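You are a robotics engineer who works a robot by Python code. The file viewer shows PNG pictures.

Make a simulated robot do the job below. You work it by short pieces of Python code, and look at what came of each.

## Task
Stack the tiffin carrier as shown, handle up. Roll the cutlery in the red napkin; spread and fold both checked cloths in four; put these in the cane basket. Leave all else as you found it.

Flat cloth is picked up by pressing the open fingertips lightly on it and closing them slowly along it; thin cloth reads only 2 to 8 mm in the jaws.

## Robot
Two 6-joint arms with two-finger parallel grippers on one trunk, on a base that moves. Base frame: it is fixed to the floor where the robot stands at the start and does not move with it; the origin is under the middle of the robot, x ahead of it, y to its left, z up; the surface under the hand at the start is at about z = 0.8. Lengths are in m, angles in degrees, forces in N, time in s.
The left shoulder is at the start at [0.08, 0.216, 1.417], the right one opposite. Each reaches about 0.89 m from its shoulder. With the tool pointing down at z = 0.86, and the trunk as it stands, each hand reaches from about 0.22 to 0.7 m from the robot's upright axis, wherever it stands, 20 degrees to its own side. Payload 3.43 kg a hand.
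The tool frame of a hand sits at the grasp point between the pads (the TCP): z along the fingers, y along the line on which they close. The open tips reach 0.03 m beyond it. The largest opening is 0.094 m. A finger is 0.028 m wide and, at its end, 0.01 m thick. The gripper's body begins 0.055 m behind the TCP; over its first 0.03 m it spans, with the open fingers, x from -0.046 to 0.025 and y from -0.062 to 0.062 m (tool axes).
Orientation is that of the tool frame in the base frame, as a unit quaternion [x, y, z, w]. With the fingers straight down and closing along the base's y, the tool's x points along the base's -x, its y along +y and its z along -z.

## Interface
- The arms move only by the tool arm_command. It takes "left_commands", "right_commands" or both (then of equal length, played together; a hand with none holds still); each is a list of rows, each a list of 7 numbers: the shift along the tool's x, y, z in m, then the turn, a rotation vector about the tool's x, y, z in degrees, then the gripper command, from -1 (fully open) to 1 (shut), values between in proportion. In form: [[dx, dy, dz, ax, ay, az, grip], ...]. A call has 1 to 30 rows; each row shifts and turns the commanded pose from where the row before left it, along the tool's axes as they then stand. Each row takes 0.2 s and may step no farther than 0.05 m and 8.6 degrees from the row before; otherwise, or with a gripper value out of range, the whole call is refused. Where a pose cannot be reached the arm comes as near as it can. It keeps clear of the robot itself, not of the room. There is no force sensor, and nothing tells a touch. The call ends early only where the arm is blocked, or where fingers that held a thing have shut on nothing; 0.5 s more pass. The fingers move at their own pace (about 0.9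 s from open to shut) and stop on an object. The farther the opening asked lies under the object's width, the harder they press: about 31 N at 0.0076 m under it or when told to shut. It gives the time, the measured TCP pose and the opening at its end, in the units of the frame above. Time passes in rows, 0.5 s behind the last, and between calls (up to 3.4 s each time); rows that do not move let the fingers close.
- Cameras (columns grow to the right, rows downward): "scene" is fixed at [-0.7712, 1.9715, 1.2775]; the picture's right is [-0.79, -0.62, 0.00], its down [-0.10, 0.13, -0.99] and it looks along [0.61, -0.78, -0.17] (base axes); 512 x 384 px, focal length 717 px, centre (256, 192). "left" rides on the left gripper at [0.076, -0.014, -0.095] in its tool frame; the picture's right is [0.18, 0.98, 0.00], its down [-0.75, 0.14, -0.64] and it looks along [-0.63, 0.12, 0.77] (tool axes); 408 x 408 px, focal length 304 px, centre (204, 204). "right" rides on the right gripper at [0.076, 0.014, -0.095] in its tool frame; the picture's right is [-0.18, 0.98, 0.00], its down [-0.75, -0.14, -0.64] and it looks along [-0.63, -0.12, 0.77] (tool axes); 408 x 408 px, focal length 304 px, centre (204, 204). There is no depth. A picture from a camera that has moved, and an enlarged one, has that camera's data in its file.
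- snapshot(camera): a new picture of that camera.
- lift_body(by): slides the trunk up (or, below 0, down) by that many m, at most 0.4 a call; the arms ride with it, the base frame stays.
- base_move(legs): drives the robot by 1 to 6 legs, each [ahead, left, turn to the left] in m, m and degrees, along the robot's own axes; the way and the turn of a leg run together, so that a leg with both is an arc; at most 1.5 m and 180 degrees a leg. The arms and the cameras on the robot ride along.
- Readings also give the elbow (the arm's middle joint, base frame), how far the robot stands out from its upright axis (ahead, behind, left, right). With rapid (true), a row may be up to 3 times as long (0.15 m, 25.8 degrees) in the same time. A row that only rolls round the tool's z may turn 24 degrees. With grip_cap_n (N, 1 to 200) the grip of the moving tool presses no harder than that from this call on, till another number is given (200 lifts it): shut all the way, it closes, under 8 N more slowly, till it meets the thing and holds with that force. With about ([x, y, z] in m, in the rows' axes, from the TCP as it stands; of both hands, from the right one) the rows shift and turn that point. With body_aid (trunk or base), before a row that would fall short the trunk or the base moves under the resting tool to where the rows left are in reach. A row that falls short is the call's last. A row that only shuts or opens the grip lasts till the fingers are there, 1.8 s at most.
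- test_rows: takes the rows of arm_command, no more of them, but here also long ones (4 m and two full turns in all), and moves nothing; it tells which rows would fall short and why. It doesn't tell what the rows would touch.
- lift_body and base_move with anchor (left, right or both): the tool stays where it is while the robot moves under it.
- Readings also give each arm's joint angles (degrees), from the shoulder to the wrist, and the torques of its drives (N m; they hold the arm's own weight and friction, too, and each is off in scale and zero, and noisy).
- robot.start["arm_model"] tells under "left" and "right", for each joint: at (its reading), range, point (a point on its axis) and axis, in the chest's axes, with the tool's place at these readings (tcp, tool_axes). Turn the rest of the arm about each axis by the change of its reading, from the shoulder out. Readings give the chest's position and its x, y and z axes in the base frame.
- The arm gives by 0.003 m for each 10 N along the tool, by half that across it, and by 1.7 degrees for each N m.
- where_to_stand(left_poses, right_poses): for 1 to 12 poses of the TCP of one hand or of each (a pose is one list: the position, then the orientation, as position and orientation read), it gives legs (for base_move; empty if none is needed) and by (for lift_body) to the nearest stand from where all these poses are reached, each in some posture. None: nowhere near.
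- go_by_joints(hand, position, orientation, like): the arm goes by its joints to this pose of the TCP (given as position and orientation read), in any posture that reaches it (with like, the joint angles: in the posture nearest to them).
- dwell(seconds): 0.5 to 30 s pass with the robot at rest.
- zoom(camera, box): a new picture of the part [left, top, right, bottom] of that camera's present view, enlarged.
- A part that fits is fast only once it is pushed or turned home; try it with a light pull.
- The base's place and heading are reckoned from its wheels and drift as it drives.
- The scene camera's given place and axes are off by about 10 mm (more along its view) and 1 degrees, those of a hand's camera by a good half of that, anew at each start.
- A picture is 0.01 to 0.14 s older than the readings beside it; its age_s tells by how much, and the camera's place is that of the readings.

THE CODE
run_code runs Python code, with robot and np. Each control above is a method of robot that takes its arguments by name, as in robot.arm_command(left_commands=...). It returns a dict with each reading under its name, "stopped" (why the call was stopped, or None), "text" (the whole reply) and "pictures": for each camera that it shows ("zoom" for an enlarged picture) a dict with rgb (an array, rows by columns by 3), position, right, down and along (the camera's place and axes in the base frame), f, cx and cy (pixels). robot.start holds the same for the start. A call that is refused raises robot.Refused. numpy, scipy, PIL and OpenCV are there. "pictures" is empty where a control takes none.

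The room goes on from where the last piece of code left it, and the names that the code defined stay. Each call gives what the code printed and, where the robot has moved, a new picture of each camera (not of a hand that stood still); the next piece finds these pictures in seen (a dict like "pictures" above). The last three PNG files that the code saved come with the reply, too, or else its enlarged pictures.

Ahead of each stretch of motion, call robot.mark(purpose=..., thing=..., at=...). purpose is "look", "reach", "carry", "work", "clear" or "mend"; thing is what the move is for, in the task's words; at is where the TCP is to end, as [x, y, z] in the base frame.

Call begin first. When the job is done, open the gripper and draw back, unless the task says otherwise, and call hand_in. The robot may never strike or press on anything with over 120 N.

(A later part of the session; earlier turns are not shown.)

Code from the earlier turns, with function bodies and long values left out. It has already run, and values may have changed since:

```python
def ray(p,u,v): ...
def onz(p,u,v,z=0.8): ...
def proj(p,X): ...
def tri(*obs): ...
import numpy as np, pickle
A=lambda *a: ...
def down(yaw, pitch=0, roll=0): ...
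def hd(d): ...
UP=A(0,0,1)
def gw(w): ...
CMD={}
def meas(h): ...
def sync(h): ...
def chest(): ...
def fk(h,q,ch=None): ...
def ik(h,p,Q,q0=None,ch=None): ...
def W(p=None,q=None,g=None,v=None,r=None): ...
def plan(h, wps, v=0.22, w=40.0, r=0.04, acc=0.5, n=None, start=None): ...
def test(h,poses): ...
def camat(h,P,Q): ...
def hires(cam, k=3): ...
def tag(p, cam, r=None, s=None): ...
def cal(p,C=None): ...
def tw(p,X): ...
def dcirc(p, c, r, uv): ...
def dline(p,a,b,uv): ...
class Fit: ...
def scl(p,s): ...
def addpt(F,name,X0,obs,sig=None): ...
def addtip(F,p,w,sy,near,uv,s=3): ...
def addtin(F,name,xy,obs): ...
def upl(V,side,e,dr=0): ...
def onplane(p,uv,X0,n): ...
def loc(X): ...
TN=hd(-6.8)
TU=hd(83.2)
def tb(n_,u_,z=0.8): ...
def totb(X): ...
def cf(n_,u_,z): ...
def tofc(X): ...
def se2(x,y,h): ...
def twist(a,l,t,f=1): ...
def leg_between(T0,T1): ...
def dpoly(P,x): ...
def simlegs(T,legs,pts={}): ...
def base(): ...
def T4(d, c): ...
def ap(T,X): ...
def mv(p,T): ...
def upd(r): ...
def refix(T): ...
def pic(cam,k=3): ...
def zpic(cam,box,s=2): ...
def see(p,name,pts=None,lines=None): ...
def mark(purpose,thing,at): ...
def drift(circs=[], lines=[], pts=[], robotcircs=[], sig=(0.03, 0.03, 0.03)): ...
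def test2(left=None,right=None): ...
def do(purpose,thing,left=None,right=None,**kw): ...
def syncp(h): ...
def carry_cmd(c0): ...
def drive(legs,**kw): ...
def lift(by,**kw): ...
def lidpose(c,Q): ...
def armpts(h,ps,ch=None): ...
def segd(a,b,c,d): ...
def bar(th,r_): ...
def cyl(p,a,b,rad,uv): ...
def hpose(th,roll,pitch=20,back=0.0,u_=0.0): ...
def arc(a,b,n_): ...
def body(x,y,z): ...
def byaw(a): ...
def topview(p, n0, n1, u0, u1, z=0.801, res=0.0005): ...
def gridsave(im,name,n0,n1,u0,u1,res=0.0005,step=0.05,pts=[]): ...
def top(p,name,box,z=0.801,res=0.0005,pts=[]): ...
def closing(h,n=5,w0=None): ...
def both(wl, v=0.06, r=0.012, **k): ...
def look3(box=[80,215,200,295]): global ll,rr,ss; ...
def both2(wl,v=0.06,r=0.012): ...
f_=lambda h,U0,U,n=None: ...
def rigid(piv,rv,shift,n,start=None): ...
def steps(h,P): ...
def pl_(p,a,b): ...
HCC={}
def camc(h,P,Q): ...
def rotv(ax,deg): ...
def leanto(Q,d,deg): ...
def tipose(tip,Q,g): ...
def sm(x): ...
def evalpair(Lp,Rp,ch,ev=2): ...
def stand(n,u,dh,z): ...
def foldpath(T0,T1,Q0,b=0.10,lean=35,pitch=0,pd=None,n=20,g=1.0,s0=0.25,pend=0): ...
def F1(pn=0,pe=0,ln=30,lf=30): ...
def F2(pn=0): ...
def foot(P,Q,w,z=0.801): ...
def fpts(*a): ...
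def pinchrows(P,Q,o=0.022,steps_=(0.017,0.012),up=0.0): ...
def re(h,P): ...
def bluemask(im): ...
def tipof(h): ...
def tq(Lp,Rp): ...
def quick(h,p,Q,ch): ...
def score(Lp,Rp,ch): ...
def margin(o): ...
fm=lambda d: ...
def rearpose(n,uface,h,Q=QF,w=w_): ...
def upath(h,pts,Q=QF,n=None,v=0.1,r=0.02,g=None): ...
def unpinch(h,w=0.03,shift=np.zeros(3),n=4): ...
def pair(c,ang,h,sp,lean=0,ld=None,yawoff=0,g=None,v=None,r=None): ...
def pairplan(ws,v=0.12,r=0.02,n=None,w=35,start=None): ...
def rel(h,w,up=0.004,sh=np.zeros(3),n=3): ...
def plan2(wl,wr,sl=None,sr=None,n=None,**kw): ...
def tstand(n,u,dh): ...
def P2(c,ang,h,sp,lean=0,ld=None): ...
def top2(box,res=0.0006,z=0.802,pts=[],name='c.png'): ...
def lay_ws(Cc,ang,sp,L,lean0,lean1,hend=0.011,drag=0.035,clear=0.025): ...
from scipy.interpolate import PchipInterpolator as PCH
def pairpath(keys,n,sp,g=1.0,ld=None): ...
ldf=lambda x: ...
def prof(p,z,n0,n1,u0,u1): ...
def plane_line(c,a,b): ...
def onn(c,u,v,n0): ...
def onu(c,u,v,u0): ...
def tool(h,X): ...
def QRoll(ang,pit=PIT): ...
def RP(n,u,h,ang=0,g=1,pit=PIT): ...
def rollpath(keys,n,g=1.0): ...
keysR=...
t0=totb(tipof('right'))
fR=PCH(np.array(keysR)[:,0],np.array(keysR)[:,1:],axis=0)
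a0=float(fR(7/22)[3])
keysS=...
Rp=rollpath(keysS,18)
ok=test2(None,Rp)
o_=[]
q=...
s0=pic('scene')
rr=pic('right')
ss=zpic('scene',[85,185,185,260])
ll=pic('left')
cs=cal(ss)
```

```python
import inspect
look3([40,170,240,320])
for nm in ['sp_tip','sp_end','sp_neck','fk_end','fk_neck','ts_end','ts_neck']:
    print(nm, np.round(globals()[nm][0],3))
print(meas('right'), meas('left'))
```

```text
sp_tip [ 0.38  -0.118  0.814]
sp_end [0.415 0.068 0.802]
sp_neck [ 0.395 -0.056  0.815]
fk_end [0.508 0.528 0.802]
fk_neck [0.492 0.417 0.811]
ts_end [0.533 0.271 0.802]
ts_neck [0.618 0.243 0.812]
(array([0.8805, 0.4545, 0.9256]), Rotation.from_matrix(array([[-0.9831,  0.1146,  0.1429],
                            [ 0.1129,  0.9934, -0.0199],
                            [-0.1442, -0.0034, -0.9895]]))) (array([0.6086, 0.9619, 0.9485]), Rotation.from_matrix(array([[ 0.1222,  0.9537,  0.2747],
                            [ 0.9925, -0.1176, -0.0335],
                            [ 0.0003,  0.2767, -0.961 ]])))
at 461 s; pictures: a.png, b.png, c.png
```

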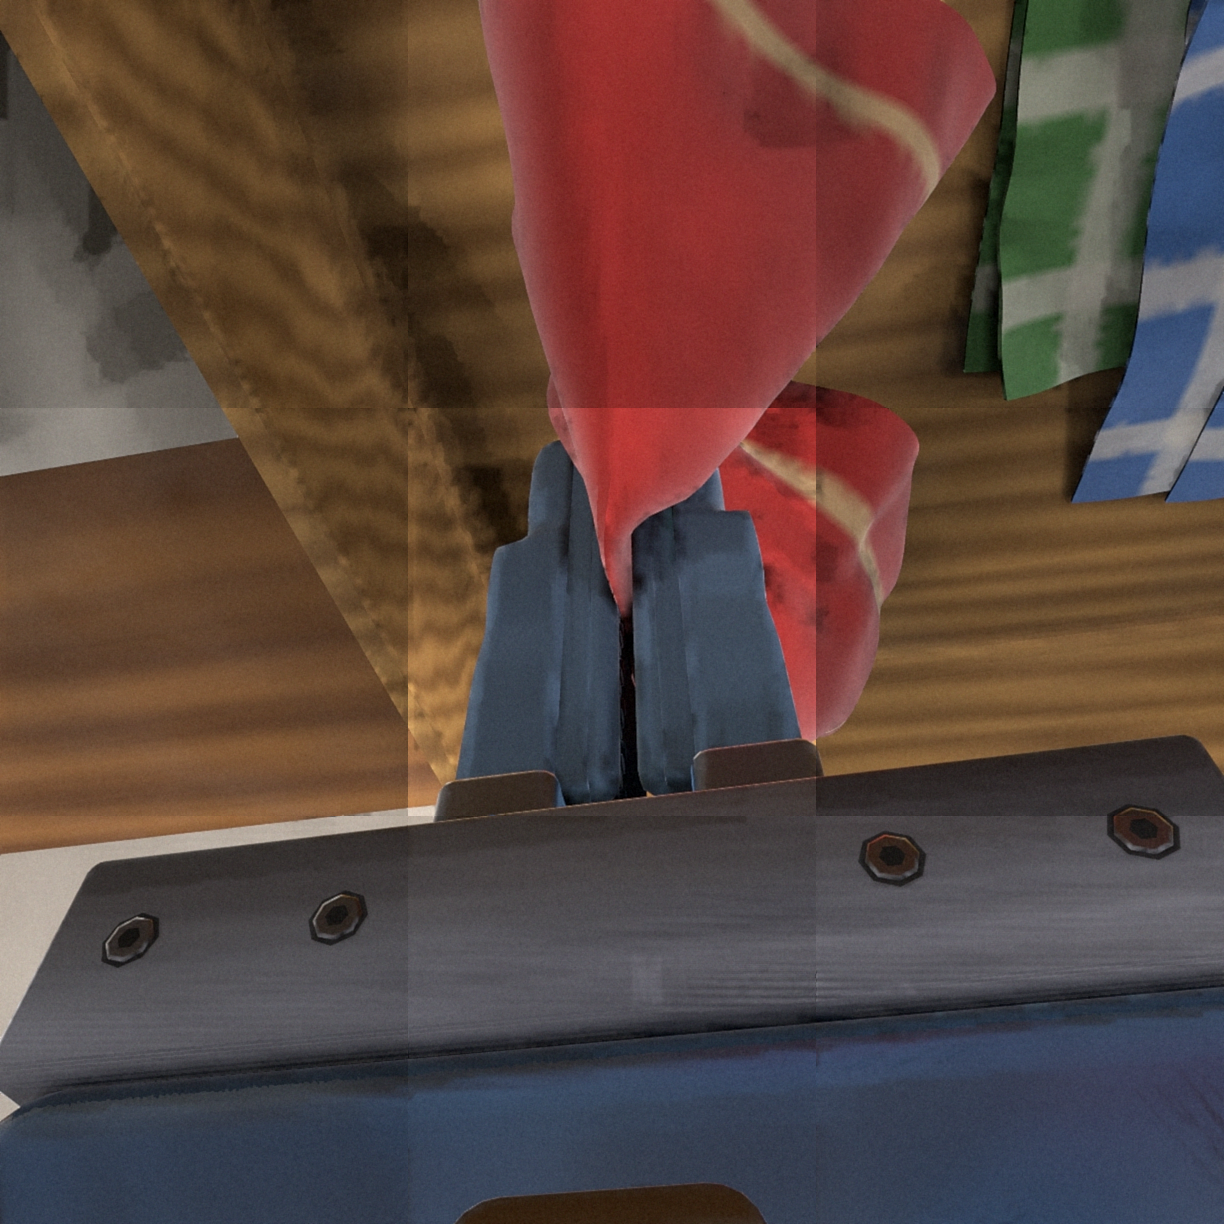

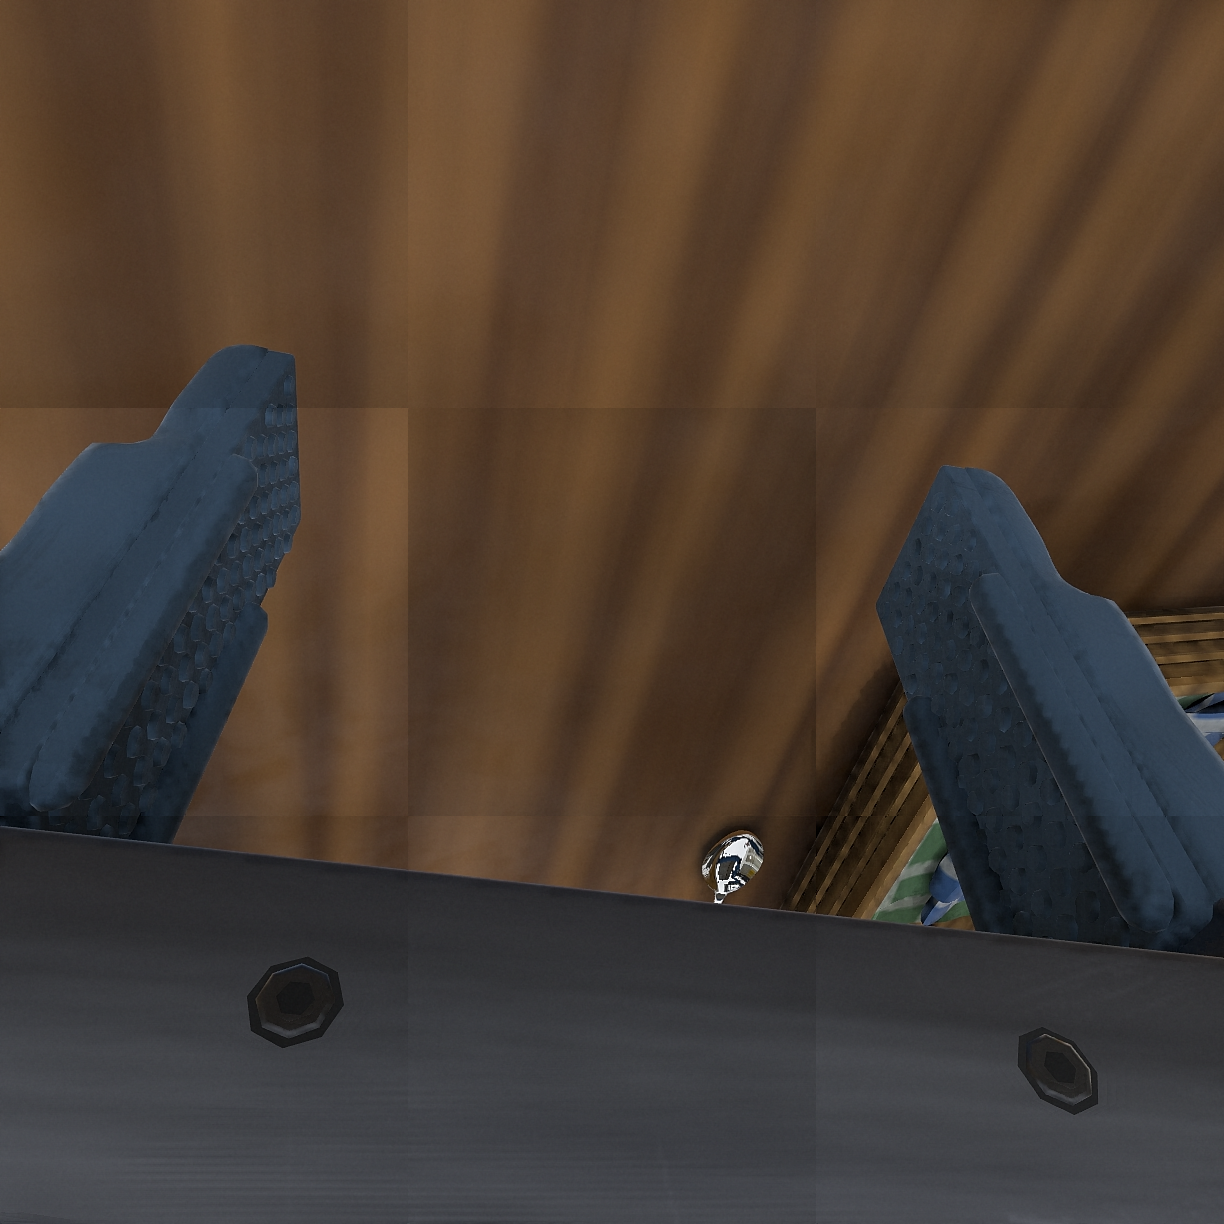

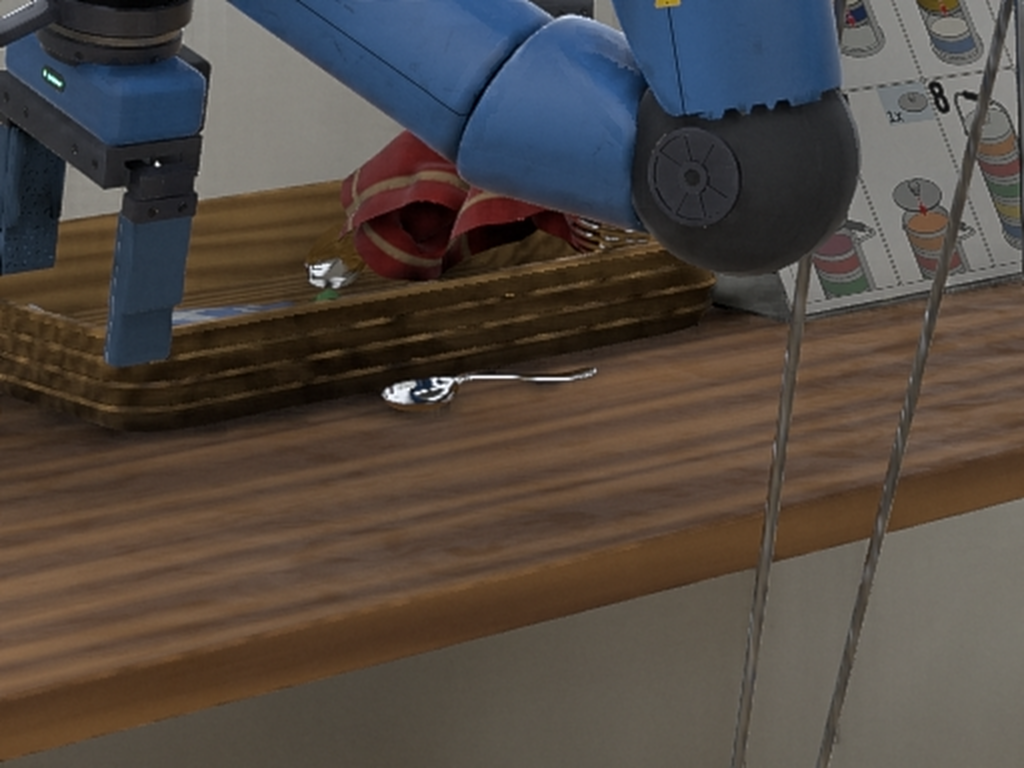

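```python
import os
print(sorted(os.listdir('.'))[:80])
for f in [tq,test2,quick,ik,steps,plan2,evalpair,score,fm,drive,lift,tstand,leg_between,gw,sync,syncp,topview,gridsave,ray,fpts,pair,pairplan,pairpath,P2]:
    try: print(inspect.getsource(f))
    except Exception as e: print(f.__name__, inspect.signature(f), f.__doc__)
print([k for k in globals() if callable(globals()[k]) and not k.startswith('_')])
cs=cal(ss); cl=cal(ll)
X,e=tri((cs,420,392),(cl,733,860)); print('ts bowl',totb(X),e)
print('ts end',totb(onz(cs,595,373,0.803)), 'bowl', totb(onz(cs,420,392,0.808)), totb(onz(cl,733,860,0.808)))
for u0 in (0.70,0.73,0.76):
    print(u0,'bowl',totb(onu(cs,330,272,u0)),'tines',totb(onu(cs,645,240,u0)),'low',totb(onu(cs,410,278,u0)))
s2=zpic('scene',[90,195,175,245]); see(s2,'c.png')
```

```text
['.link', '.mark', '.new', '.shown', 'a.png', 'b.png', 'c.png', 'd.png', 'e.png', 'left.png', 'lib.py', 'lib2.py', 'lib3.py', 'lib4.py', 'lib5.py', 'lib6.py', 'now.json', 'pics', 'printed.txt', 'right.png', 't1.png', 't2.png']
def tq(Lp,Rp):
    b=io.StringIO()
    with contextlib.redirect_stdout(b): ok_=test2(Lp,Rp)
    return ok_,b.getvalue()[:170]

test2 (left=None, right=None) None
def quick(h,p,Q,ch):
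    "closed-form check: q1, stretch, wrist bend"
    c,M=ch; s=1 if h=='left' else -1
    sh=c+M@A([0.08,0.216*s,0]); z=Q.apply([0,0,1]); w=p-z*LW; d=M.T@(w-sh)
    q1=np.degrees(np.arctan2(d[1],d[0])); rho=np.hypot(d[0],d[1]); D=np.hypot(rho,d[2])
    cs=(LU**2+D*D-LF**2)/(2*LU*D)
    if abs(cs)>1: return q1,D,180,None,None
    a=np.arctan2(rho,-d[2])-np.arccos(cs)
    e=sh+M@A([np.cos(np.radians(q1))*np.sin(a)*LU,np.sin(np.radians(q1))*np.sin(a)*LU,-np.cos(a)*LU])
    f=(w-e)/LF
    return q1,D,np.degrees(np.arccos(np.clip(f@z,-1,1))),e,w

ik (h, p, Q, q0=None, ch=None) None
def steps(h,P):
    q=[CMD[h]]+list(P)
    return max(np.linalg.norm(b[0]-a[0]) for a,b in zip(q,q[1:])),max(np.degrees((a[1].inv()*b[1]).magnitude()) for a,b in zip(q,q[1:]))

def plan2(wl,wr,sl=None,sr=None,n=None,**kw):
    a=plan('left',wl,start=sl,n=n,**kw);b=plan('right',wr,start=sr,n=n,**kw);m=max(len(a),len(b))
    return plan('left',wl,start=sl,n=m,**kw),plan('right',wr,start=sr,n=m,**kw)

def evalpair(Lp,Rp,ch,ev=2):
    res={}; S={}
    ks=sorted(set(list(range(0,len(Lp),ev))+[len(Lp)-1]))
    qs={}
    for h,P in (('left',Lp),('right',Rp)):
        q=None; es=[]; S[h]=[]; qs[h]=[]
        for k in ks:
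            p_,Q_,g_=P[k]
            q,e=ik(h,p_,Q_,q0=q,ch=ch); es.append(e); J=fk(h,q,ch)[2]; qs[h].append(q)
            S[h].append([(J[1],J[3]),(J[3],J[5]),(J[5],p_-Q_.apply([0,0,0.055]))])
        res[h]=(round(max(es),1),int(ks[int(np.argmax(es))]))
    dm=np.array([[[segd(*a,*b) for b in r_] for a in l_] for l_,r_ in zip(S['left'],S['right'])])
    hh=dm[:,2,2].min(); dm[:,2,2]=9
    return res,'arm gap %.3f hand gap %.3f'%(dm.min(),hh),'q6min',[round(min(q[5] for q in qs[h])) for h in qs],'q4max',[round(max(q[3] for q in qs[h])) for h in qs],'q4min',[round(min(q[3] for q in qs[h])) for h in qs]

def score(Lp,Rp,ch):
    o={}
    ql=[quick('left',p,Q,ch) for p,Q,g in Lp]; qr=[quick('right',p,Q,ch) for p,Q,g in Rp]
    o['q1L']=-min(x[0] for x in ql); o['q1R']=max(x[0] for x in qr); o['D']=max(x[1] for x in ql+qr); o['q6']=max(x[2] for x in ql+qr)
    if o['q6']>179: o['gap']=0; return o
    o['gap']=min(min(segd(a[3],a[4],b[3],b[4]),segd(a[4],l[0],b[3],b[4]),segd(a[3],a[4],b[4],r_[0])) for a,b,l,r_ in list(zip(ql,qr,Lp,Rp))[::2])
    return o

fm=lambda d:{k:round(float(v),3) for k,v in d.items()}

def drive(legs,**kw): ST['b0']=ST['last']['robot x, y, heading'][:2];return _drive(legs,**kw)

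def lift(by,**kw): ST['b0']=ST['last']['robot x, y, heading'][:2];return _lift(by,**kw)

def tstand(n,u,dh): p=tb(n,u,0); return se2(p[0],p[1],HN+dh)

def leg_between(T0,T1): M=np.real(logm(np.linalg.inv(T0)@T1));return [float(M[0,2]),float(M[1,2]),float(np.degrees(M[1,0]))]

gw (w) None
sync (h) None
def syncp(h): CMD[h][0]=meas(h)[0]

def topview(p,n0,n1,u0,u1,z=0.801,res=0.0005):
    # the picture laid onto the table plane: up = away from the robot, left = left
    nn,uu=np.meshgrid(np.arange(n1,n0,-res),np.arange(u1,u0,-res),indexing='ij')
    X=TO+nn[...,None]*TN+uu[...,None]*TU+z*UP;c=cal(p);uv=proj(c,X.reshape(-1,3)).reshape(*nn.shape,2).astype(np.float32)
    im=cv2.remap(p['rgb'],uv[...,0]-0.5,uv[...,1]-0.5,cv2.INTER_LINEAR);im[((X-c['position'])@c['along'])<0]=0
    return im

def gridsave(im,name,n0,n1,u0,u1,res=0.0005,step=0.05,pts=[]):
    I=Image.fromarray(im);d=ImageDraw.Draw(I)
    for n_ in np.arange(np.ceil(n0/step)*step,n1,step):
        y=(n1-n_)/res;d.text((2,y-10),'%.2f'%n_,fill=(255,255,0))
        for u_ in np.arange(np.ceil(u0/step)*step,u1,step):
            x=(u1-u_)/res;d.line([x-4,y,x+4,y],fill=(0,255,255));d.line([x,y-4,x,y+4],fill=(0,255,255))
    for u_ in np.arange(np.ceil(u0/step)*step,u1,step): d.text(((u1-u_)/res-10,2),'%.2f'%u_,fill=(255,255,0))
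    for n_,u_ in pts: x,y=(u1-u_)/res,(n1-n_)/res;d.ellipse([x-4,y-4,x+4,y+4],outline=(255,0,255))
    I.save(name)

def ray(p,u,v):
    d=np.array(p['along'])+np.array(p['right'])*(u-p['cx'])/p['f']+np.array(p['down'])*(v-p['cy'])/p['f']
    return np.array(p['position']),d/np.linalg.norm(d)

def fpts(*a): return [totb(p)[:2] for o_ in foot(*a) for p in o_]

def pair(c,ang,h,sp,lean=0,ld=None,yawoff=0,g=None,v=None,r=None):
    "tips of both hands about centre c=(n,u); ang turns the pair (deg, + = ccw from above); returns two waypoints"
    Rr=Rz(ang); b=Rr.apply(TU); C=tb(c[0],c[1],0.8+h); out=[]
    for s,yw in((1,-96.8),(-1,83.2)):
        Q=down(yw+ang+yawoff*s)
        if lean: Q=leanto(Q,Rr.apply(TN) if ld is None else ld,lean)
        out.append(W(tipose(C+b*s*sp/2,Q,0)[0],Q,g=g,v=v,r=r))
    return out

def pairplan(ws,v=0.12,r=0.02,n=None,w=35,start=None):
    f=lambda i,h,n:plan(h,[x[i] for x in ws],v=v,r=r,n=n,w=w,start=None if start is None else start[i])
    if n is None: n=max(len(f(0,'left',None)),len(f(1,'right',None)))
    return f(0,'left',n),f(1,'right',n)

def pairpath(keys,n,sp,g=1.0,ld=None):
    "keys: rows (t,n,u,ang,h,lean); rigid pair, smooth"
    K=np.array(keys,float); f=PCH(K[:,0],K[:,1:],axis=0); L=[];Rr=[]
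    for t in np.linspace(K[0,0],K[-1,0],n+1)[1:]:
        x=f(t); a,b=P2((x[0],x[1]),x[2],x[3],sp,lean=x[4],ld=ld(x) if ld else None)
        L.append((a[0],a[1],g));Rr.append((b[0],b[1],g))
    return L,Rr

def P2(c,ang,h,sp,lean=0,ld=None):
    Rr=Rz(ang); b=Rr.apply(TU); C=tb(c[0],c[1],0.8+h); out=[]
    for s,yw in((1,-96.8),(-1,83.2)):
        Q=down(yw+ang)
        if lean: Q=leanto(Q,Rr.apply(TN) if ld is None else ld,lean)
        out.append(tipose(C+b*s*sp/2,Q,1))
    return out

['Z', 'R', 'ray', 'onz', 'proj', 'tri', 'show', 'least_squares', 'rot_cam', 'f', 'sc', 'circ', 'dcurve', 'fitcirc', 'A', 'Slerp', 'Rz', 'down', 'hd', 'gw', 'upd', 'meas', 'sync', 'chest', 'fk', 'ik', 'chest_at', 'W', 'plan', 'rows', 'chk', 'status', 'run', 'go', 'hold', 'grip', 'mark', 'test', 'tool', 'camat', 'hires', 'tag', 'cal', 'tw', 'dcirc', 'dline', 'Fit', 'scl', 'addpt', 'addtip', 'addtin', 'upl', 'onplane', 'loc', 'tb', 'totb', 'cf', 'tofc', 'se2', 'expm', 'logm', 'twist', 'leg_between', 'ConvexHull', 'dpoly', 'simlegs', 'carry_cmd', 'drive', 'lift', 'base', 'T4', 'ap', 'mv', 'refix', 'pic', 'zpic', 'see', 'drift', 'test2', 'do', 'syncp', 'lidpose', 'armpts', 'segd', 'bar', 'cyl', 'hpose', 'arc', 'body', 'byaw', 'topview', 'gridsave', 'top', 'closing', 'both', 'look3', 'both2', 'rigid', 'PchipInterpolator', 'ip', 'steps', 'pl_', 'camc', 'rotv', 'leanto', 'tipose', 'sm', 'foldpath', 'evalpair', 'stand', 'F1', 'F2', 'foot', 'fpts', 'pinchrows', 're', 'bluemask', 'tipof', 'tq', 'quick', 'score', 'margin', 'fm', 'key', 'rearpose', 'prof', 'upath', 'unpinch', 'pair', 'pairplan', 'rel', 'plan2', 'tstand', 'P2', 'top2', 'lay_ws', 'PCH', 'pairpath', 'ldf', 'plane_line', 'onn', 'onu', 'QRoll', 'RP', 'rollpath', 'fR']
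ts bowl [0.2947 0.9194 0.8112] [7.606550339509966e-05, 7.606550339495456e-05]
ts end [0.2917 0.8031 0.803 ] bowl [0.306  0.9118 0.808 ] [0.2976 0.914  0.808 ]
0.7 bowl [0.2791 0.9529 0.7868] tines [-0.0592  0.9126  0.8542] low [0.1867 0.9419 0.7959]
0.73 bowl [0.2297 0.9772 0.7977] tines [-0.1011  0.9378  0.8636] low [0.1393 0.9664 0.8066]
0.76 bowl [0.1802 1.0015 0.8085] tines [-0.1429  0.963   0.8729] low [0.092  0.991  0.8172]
at 461 s; pictures: c.png
```

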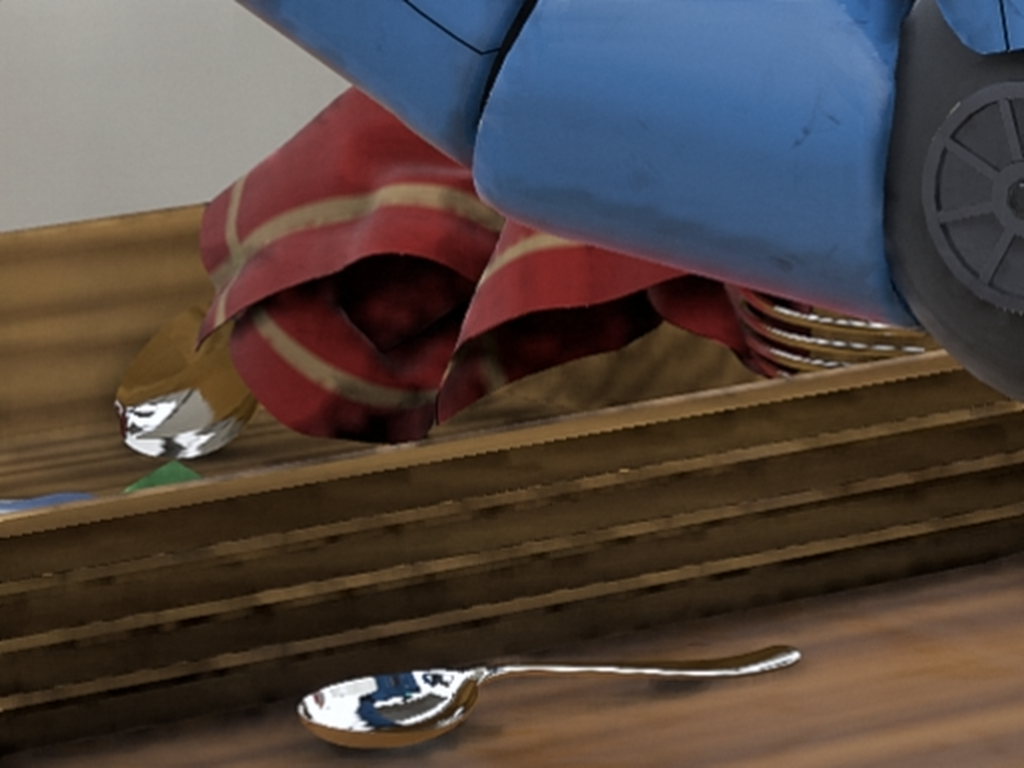

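```python
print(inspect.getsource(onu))
c2=cal(s2)
for u0 in (0.68,0.70,0.72,0.74,0.76):
    print(u0,'bowl tip',onu(c2,165,458,u0),'bowl root',onu(c2,215,310,u0),'tine tip',onu(c2,940,345,u0),'tine root',onu(c2,745,320,u0),'low',onu(c2,370,440,u0))
from PIL import ImageDraw
pts=[tb(0.477,0.727,0.895),tb(0.633,0.672,0.808),tb(0.352,0.672,0.808),tb(0.333,0.645,0.858),tb(0.661,0.645,0.858),tb(0.527,0.814,0.815)]
print(proj(c2,A(pts)))
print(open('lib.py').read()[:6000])
```

```text
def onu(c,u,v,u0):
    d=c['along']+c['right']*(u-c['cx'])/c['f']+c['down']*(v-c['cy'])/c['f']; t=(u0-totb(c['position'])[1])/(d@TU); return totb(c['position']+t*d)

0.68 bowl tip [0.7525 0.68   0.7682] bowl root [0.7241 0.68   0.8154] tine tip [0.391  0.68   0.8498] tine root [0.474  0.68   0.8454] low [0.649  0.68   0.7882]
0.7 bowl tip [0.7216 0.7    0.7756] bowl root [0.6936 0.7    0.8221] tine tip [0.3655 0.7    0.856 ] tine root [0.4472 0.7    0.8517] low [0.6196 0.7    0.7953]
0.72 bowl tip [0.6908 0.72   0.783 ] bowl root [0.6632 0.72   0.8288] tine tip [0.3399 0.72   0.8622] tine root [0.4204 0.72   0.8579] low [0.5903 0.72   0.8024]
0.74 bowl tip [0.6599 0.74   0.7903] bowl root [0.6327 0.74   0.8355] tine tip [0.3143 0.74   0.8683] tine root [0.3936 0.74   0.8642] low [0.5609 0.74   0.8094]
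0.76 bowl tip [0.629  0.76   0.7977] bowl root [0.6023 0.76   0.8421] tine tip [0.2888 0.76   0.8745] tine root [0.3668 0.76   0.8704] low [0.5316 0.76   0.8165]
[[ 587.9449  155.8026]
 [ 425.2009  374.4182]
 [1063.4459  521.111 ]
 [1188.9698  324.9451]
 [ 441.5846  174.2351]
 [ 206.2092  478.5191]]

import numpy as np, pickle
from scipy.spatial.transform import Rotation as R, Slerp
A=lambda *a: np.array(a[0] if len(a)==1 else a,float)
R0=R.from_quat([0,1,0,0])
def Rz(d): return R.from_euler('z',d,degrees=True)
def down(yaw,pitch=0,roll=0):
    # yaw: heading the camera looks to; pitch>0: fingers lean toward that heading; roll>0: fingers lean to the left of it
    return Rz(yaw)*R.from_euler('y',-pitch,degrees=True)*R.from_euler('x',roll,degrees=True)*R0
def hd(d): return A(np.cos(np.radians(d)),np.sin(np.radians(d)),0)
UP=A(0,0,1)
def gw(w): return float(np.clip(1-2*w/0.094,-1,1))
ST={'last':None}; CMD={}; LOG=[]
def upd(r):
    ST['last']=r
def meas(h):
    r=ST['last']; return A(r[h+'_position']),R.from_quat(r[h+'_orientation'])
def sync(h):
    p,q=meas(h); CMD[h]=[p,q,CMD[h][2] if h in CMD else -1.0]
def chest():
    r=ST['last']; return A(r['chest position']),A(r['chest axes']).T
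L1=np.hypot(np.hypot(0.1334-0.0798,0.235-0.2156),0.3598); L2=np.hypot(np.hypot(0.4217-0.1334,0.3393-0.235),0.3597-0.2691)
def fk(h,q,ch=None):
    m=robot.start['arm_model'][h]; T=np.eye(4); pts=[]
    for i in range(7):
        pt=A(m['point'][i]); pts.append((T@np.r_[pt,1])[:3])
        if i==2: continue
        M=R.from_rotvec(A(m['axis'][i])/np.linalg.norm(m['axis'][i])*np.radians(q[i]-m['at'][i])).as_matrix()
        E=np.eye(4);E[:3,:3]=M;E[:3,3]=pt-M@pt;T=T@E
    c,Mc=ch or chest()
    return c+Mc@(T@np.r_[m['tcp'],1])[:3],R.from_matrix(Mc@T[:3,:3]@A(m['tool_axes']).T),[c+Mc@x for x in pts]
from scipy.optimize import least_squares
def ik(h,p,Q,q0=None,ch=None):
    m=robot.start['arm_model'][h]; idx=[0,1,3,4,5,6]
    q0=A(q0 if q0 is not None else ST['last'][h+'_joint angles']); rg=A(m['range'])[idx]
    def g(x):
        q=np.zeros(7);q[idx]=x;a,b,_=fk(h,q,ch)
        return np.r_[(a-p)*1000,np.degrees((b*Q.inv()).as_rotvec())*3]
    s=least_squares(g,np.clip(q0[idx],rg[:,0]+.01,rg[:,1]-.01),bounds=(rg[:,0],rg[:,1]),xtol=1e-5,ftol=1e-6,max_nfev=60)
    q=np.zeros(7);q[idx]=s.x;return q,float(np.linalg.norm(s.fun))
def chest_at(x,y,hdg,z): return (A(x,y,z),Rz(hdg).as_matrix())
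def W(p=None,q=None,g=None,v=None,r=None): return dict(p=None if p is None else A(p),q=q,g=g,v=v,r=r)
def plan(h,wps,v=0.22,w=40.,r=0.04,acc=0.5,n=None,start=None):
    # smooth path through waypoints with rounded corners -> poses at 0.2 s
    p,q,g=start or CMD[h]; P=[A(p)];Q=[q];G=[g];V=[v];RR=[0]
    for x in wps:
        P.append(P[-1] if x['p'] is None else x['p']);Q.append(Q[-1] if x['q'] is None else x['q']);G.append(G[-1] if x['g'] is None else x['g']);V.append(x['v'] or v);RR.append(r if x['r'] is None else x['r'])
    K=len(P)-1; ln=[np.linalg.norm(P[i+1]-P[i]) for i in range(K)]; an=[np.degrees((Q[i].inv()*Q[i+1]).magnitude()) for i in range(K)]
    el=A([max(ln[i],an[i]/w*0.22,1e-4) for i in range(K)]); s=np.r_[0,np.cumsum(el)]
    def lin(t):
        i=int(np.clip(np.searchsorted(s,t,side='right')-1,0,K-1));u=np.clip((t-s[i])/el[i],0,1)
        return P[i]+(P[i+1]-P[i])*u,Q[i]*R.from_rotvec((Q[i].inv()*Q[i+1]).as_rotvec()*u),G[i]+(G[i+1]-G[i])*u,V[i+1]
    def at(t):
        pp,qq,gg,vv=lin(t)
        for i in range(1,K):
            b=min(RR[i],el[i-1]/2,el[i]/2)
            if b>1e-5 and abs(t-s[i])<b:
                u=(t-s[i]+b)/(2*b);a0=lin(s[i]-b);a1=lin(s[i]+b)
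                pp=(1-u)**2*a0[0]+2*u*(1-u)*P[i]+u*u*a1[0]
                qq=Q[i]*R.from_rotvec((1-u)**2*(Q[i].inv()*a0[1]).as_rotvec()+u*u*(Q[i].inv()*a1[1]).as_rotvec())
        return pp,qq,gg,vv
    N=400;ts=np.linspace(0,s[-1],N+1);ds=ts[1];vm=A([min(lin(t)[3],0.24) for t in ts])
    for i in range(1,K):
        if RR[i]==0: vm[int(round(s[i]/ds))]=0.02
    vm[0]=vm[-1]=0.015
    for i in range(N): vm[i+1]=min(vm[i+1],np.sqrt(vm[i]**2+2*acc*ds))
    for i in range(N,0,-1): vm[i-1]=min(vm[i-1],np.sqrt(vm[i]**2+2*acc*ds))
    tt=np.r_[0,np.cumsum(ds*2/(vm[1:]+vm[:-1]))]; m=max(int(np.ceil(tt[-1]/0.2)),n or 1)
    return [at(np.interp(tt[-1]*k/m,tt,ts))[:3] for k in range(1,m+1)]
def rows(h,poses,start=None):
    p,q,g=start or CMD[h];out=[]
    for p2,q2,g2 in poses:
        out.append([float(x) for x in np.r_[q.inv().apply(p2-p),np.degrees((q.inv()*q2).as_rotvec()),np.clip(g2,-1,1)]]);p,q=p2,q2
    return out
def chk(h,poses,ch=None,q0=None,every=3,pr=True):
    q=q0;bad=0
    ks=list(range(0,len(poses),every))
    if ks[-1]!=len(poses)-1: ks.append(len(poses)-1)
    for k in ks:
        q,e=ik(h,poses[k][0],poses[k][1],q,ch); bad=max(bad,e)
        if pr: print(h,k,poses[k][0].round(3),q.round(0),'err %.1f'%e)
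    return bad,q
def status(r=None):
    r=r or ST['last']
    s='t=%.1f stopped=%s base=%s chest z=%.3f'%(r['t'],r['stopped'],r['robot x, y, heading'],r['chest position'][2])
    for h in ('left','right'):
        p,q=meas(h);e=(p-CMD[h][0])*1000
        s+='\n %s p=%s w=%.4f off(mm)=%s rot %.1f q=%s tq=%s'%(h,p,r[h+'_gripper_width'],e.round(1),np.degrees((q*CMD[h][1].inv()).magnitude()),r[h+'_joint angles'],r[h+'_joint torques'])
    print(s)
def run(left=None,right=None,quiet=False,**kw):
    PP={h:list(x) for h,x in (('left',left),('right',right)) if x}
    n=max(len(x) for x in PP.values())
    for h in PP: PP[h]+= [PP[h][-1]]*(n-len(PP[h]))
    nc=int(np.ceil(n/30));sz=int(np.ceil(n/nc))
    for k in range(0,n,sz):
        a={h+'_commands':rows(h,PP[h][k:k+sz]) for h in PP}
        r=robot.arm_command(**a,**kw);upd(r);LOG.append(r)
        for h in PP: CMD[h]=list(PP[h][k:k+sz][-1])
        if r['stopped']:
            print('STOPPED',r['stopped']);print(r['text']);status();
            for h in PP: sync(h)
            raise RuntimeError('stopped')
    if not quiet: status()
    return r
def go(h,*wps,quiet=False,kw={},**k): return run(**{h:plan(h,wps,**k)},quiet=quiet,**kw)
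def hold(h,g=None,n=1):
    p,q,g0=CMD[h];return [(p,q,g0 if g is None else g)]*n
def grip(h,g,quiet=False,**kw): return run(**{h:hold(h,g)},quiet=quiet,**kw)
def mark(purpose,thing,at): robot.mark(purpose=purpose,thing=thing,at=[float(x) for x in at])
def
at 461 s; pictures: none, as the robot has not moved
```

```python
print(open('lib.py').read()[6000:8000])
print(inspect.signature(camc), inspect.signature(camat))
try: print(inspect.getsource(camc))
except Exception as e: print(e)
import subprocess
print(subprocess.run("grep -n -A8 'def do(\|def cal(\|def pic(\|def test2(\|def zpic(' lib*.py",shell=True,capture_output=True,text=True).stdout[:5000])
```

```text
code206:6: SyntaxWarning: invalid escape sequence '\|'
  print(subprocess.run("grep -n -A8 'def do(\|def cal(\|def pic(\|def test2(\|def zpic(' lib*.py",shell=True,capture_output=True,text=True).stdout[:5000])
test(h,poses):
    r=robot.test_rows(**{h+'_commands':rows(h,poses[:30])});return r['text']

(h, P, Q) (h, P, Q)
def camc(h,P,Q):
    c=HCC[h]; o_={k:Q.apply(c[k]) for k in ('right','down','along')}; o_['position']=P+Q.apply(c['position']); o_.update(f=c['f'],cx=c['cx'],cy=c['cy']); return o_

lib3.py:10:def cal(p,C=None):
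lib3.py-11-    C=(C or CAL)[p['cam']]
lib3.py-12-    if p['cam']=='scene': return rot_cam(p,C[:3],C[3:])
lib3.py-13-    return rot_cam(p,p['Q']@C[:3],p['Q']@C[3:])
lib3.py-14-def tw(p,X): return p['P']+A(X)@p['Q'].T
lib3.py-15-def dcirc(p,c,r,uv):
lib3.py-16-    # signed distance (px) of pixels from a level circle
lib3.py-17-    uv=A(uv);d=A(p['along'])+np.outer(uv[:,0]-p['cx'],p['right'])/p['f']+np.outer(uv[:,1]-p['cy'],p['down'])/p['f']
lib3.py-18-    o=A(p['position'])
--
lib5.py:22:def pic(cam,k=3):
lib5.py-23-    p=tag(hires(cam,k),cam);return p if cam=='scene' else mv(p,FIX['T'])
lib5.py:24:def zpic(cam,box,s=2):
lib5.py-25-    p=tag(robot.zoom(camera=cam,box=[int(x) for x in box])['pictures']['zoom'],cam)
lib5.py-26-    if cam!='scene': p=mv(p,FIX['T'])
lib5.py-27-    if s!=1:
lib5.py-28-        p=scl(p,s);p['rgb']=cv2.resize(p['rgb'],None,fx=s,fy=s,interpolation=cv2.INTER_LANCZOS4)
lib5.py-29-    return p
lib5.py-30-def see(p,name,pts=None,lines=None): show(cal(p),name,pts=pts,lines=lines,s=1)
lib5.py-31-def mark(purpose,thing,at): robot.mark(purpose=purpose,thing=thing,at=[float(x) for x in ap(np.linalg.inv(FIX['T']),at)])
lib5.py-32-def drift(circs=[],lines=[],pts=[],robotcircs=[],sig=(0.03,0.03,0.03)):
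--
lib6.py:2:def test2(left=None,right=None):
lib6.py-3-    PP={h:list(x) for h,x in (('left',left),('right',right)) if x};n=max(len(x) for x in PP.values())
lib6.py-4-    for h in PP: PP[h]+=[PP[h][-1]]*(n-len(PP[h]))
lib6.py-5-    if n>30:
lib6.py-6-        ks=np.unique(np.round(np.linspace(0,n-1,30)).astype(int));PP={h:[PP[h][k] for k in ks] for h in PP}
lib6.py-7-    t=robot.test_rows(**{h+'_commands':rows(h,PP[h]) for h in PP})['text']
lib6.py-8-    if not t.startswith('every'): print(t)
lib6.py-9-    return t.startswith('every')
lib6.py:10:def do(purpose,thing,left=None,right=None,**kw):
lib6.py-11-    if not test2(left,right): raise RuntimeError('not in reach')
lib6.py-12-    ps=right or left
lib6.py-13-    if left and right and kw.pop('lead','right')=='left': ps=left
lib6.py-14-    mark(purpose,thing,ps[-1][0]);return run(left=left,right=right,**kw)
at 461 s; pictures: none, as the robot has not moved
```

```python
key_=A([tb(0.477,0.727,0.895),tb(0.59,0.785,0.81),tb(0.33,0.73,0.865),tb(0.48,0.76,0.83)])
print(HCC['left']['f'],HCC['left']['cx'])
res=[]
for n_ in (0.34,0.38,0.42):
  for u_ in (0.98,1.04):
    for z_ in (0.95,1.0):
      for yw in (-96.8,-80,-65):
        for pt in (0,12,24):
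          for rl in (10,25):
            Q=down(yw,pt,rl); P=tipose(tb(n_,u_,z_),Q,0)[0]
            q=quick('left',P,Q,chest())
            if q[1]>0.665 or q[2]>110: continue
            c=camc('left',P,Q); uv=proj(c,key_)/ (c['cx']/204)
            m=min((265-uv[:,1]).min(),(uv[:,0]-100).min(),(295-uv[:,0]).min())
            res.append((m,n_,u_,z_,yw,pt,rl,round(q[1],3),round(q[2]),totb(c['position']).round(2),uv.round().tolist()))
res.sort(key=lambda x:-x[0])
for r in res[:12]: print(r)
```

```text
912.9000000000001 612.0
(np.float64(11.907080047750753), 0.38, 1.04, 1.0, -96.8, 24, 10, np.float64(0.487), 108, array([0.35, 1.15, 1.07]), [[212.0, 219.0], [283.0, 158.0], [115.0, 198.0], [215.0, 173.0]])
(np.float64(7.030700570954707), 0.34, 0.98, 0.95, -96.8, 24, 25, np.float64(0.428), 85, array([0.28, 1.09, 1.01]), [[219.0, 221.0], [281.0, 142.0], [107.0, 218.0], [215.0, 169.0]])
(np.float64(6.587298661263432), 0.34, 0.98, 1.0, -96.8, 12, 25, np.float64(0.404), 98, array([0.28, 1.07, 1.08]), [[216.0, 228.0], [267.0, 153.0], [107.0, 228.0], [207.0, 180.0]])
(np.float64(5.710360670363627), 0.38, 1.04, 0.95, -96.8, 24, 10, np.float64(0.506), 101, array([0.35, 1.15, 1.02]), [[215.0, 250.0], [289.0, 185.0], [114.0, 230.0], [218.0, 202.0]])
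(np.float64(5.556599033666188), 0.34, 1.04, 1.0, -96.8, 12, 25, np.float64(0.397), 99, array([0.28, 1.13, 1.08]), [[205.0, 249.0], [253.0, 178.0], [106.0, 251.0], [197.0, 204.0]])
(np.float64(4.08461455431933), 0.34, 1.04, 0.95, -96.8, 24, 25, np.float64(0.427), 88, array([0.28, 1.15, 1.01]), [[204.0, 236.0], [261.0, 164.0], [104.0, 235.0], [201.0, 189.0]])
(np.float64(2.5843400337998332), 0.34, 0.98, 0.95, -96.8, 12, 25, np.float64(0.427), 89, array([0.28, 1.07, 1.03]), [[230.0, 259.0], [283.0, 175.0], [115.0, 262.0], [220.0, 206.0]])
(np.float64(-0.6891765910700798), 0.34, 0.98, 1.0, -96.8, 24, 25, np.float64(0.404), 94, array([0.28, 1.09, 1.06]), [[208.0, 190.0], [268.0, 116.0], [99.0, 182.0], [204.0, 140.0]])
(np.float64(-1.5595351304234555), 0.38, 0.98, 1.0, -96.8, 12, 10, np.float64(0.488), 109, array([0.35, 1.07, 1.1 ]), [[223.0, 244.0], [297.0, 174.0], [113.0, 223.0], [224.0, 192.0]])
(np.float64(-2.6384854991576816), 0.34, 1.04, 1.0, -96.8, 24, 25, np.float64(0.402), 97, array([0.28, 1.15, 1.06]), [[195.0, 207.0], [250.0, 139.0], [97.0, 203.0], [191.0, 162.0]])
(np.float64(-7.231649857877301), 0.38, 0.98, 1.0, -96.8, 24, 10, np.float64(0.487), 105, array([0.35, 1.09, 1.07]), [[223.0, 203.0], [302.0, 135.0], [114.0, 178.0], [226.0, 151.0]])
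(np.float64(-9.408609919108642), 0.34, 0.98, 1.0, -96.8, 0, 25, np.float64(0.414), 101, array([0.28, 1.05, 1.1 ]), [[228.0, 267.0], [271.0, 188.0], [115.0, 274.0], [214.0, 218.0]])
at 461 s; pictures: none, as the robot has not moved
```

```python
Q=down(-96.8,20,20); P=tipose(tb(0.38,1.0,0.97),Q,0)[0]
Lp=plan('left',[W(P,Q,-1)],v=0.2)
print(steps('left',Lp),len(Lp))
do('mend','cutlery roll',left=Lp)
ll=pic('left'); see(ll,'b.png'); ss=zpic('scene',[80,170,200,260]); see(ss,'c.png'); l2=zpic('left',[90,110,320,290]); see(l2,'a.png')
```

```text
(np.float64(0.03692744330864255), np.float64(2.5032188549953074)) 10
t=463.2 stopped=None base=[0.232, 0.6929, -7.08] chest z=1.373
 left p=[0.8125 0.7461 0.997 ] w=0.0921 off(mm)=[-0.6  0.5  0.5] rot 0.2 q=[-3.5, 15.7, 0.0, 107.6, 17.8, -100.5, -75.7] tq=[0.63, 12.11, -0.3, 7.34, 0.49, 0.7, 0.01]
 right p=[0.8811 0.4543 0.926 ] w=0.0065 off(mm)=[-0.9  1.6  1.3] rot 0.3 q=[-5.9, 37.4, 0.0, 63.1, -0.6, -92.6, 5.2] tq=[-0.49, 20.81, -0.72, 7.77, -0.04, 0.28, -0.05]
at 463 s; pictures: scene, left, b.png, c.png, a.png
```

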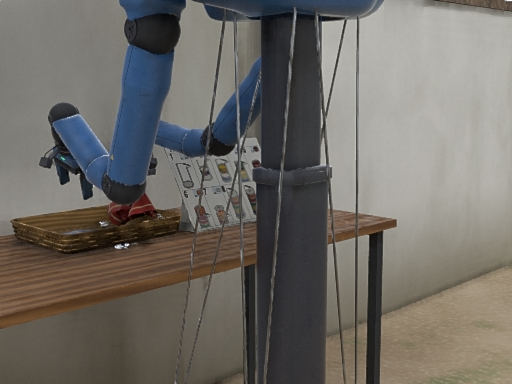

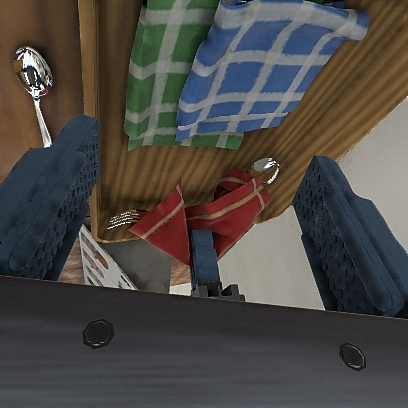

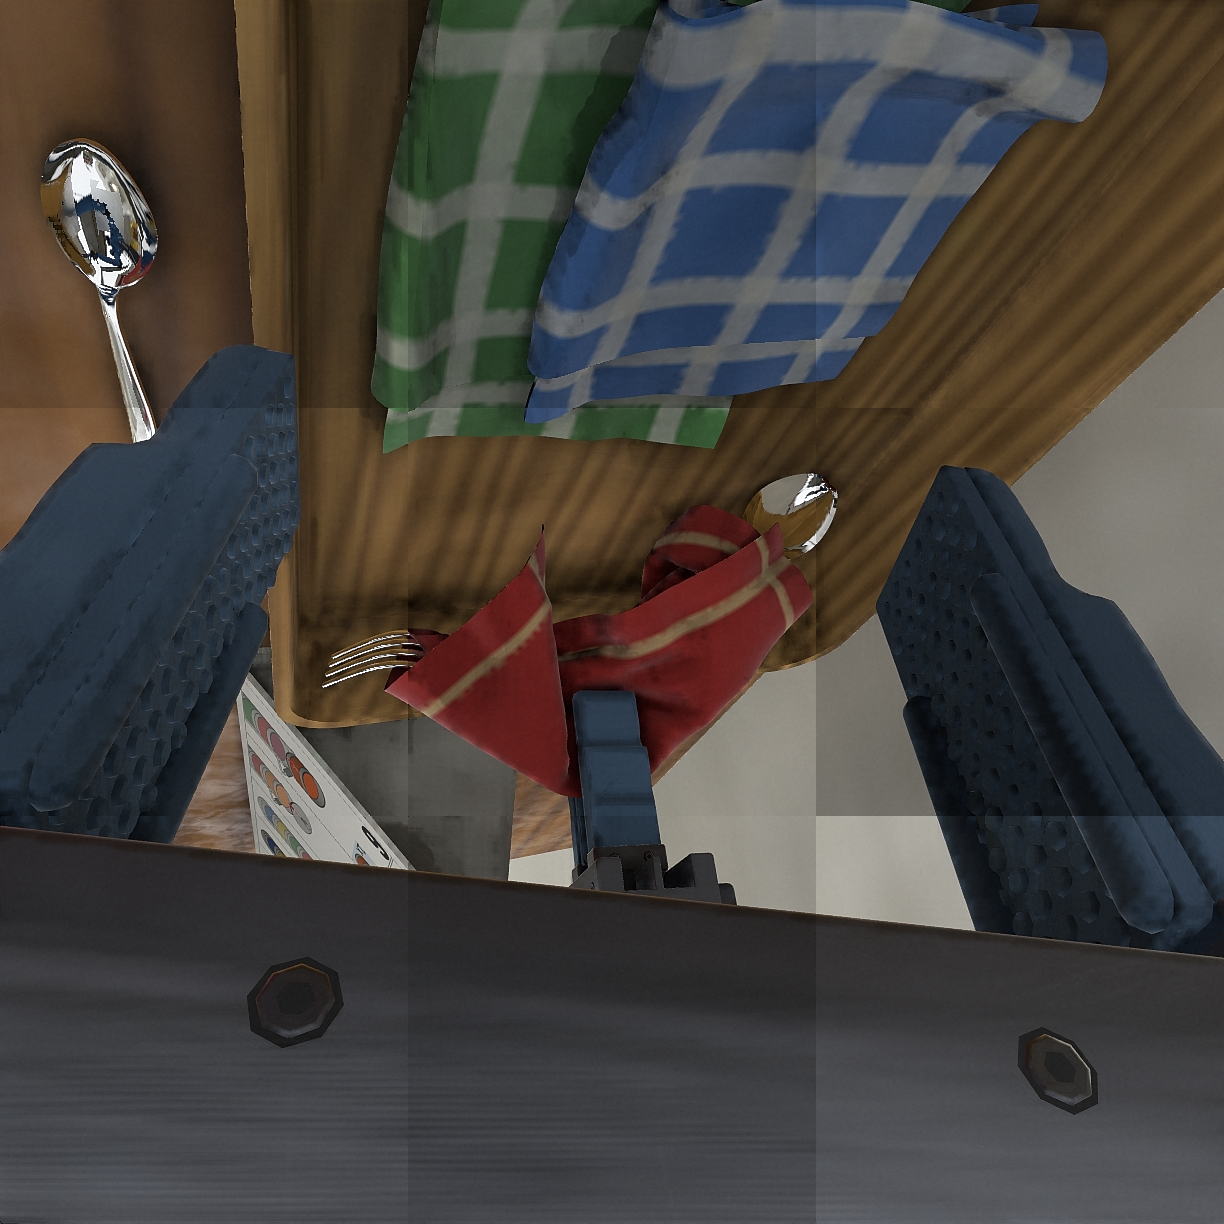

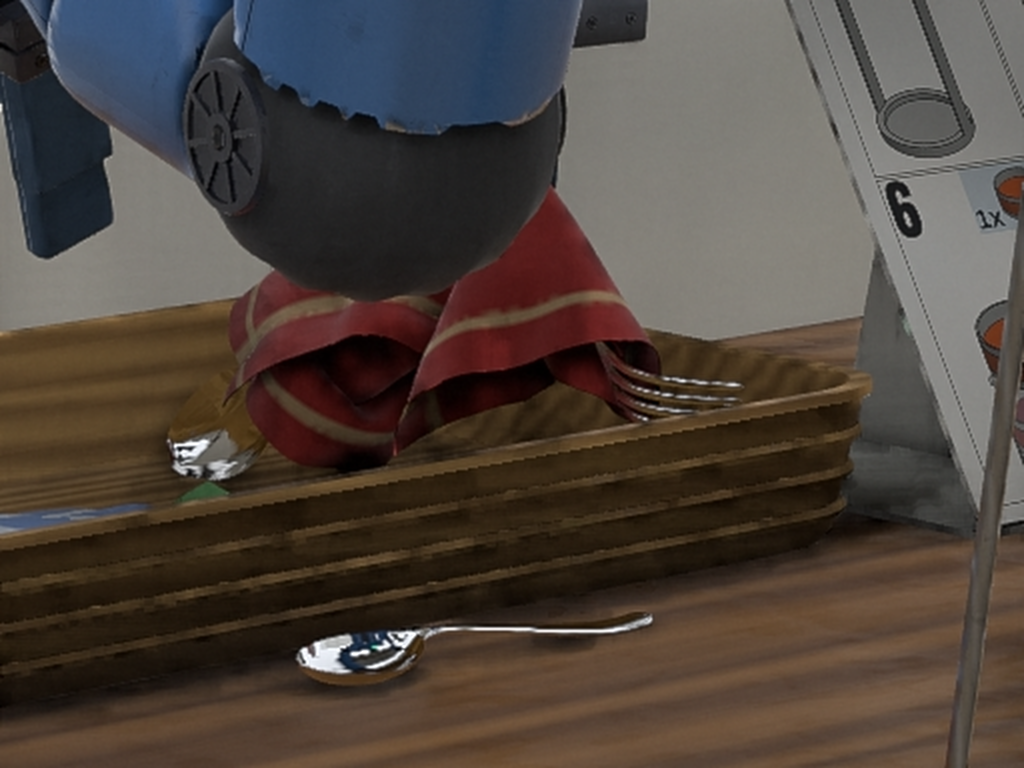

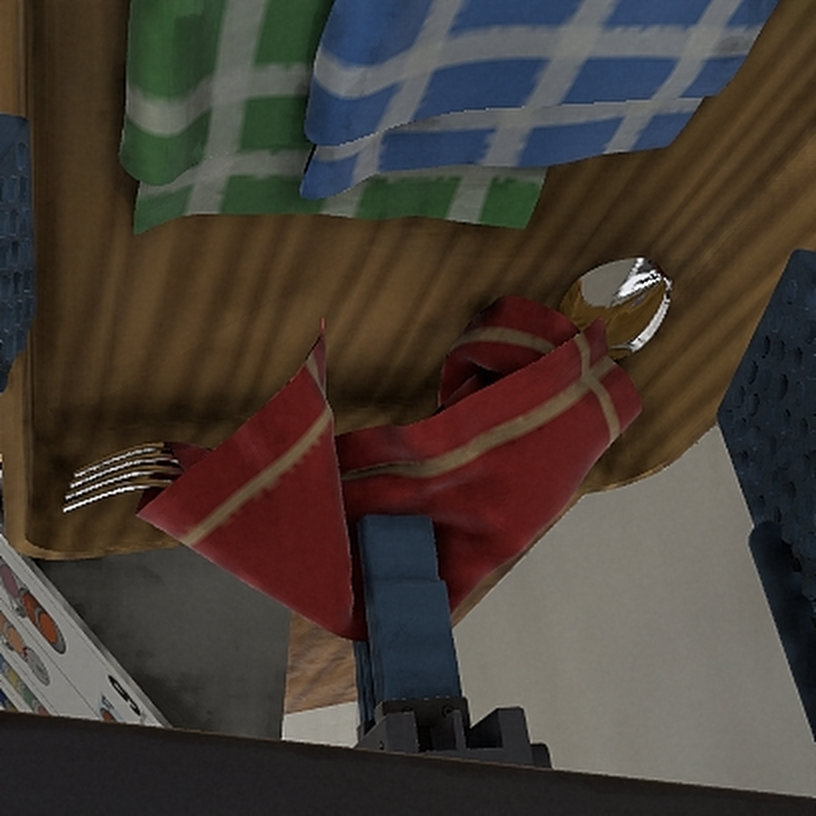

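```python
cs=cal(ss);cl=cal(ll)
for nm,a,b in [('bowl tip',(205,478),(825,478)),('tine top',(742,386),(323,686)),('nap corner near',(396,452),(542,526)),('nap corner far',(225,402),(778,523)),('ts bowl tip',(297,660),(75,140)),('ts neck',(425,634),(110,300)),('green corner',(205,481),(716,447))]:
    X,e=tri((cs,*a),(cl,*b)); print(nm,totb(X),np.round(e,4))
print(totb(onz(cs,652,620,0.803)))
r2=pic('right'); print(totb(onz(cal(r2),995,92,0.83)))
```

```text
bowl tip [0.6246 0.763  0.7982] [0.0016 0.0016]
tine top [0.356  0.7112 0.8638] [0.0002 0.0002]
nap corner near [0.4456 0.7972 0.8401] [0.0007 0.0007]
nap corner far [0.5655 0.7897 0.8408] [0.0004 0.0004]
ts bowl tip [0.2977 0.9398 0.8129] [0.0015 0.0015]
ts neck [0.2979 0.8894 0.8134] [0.0017 0.0017]
green corner [0.5223 0.8269 0.823 ] [0.0011 0.0011]
[0.2935 0.801  0.803 ]
[0.4448 0.8055 0.83  ]
at 463 s; pictures: 2766_zoom.png, 2767_zoom.png, 2768_zoom.png
```

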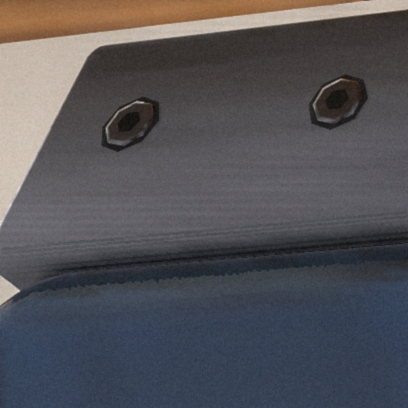

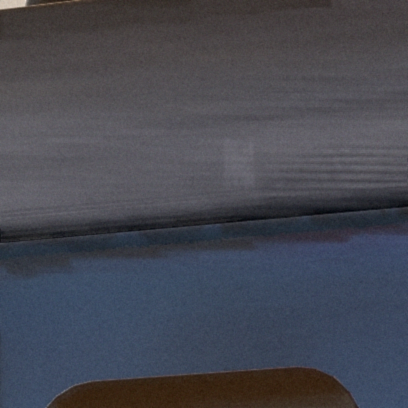

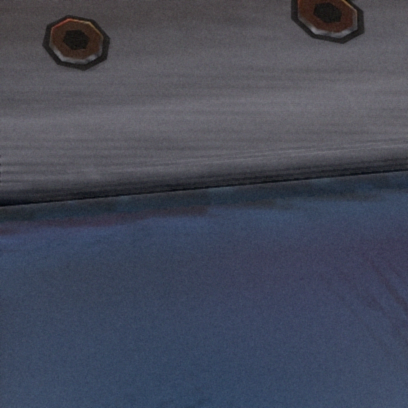

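```python
p,Q,g=CMD['right']
print(totb(tipof('right')))
Rp=plan('right',[W(p+UP*0.014-TN*0.004+TU*0.003),W(p+UP*0.02-TN*0.035+TU*0.004)],v=0.035,r=0.01)
do('mend','cutlery roll',right=Rp)
ss=zpic('scene',[80,170,200,260]); see(ss,'c.png'); l2=zpic('left',[60,110,320,290]); see(l2,'a.png')
```

```text
[0.477 0.727 0.895]
t=465.1 stopped=None base=[0.232, 0.6929, -7.08] chest z=1.373
 left p=[0.8122 0.7463 0.9971] w=0.0921 off(mm)=[-0.9  0.7  0.6] rot 0.2 q=[-3.5, 15.7, 0.0, 107.7, 17.8, -100.5, -75.7] tq=[0.16, 12.35, -0.04, 7.27, 0.38, 0.61, 0.07]
 right p=[0.8464 0.4629 0.9457] w=0.0065 off(mm)=[-1.4  2.   1. ] rot 0.3 q=[-6.7, 31.5, 0.0, 77.0, -0.8, -100.5, 5.9] tq=[0.6, 20.12, -0.55, 7.22, -0.03, 0.37, -0.03]
at 466 s; pictures: scene, right, c.png, a.png
```

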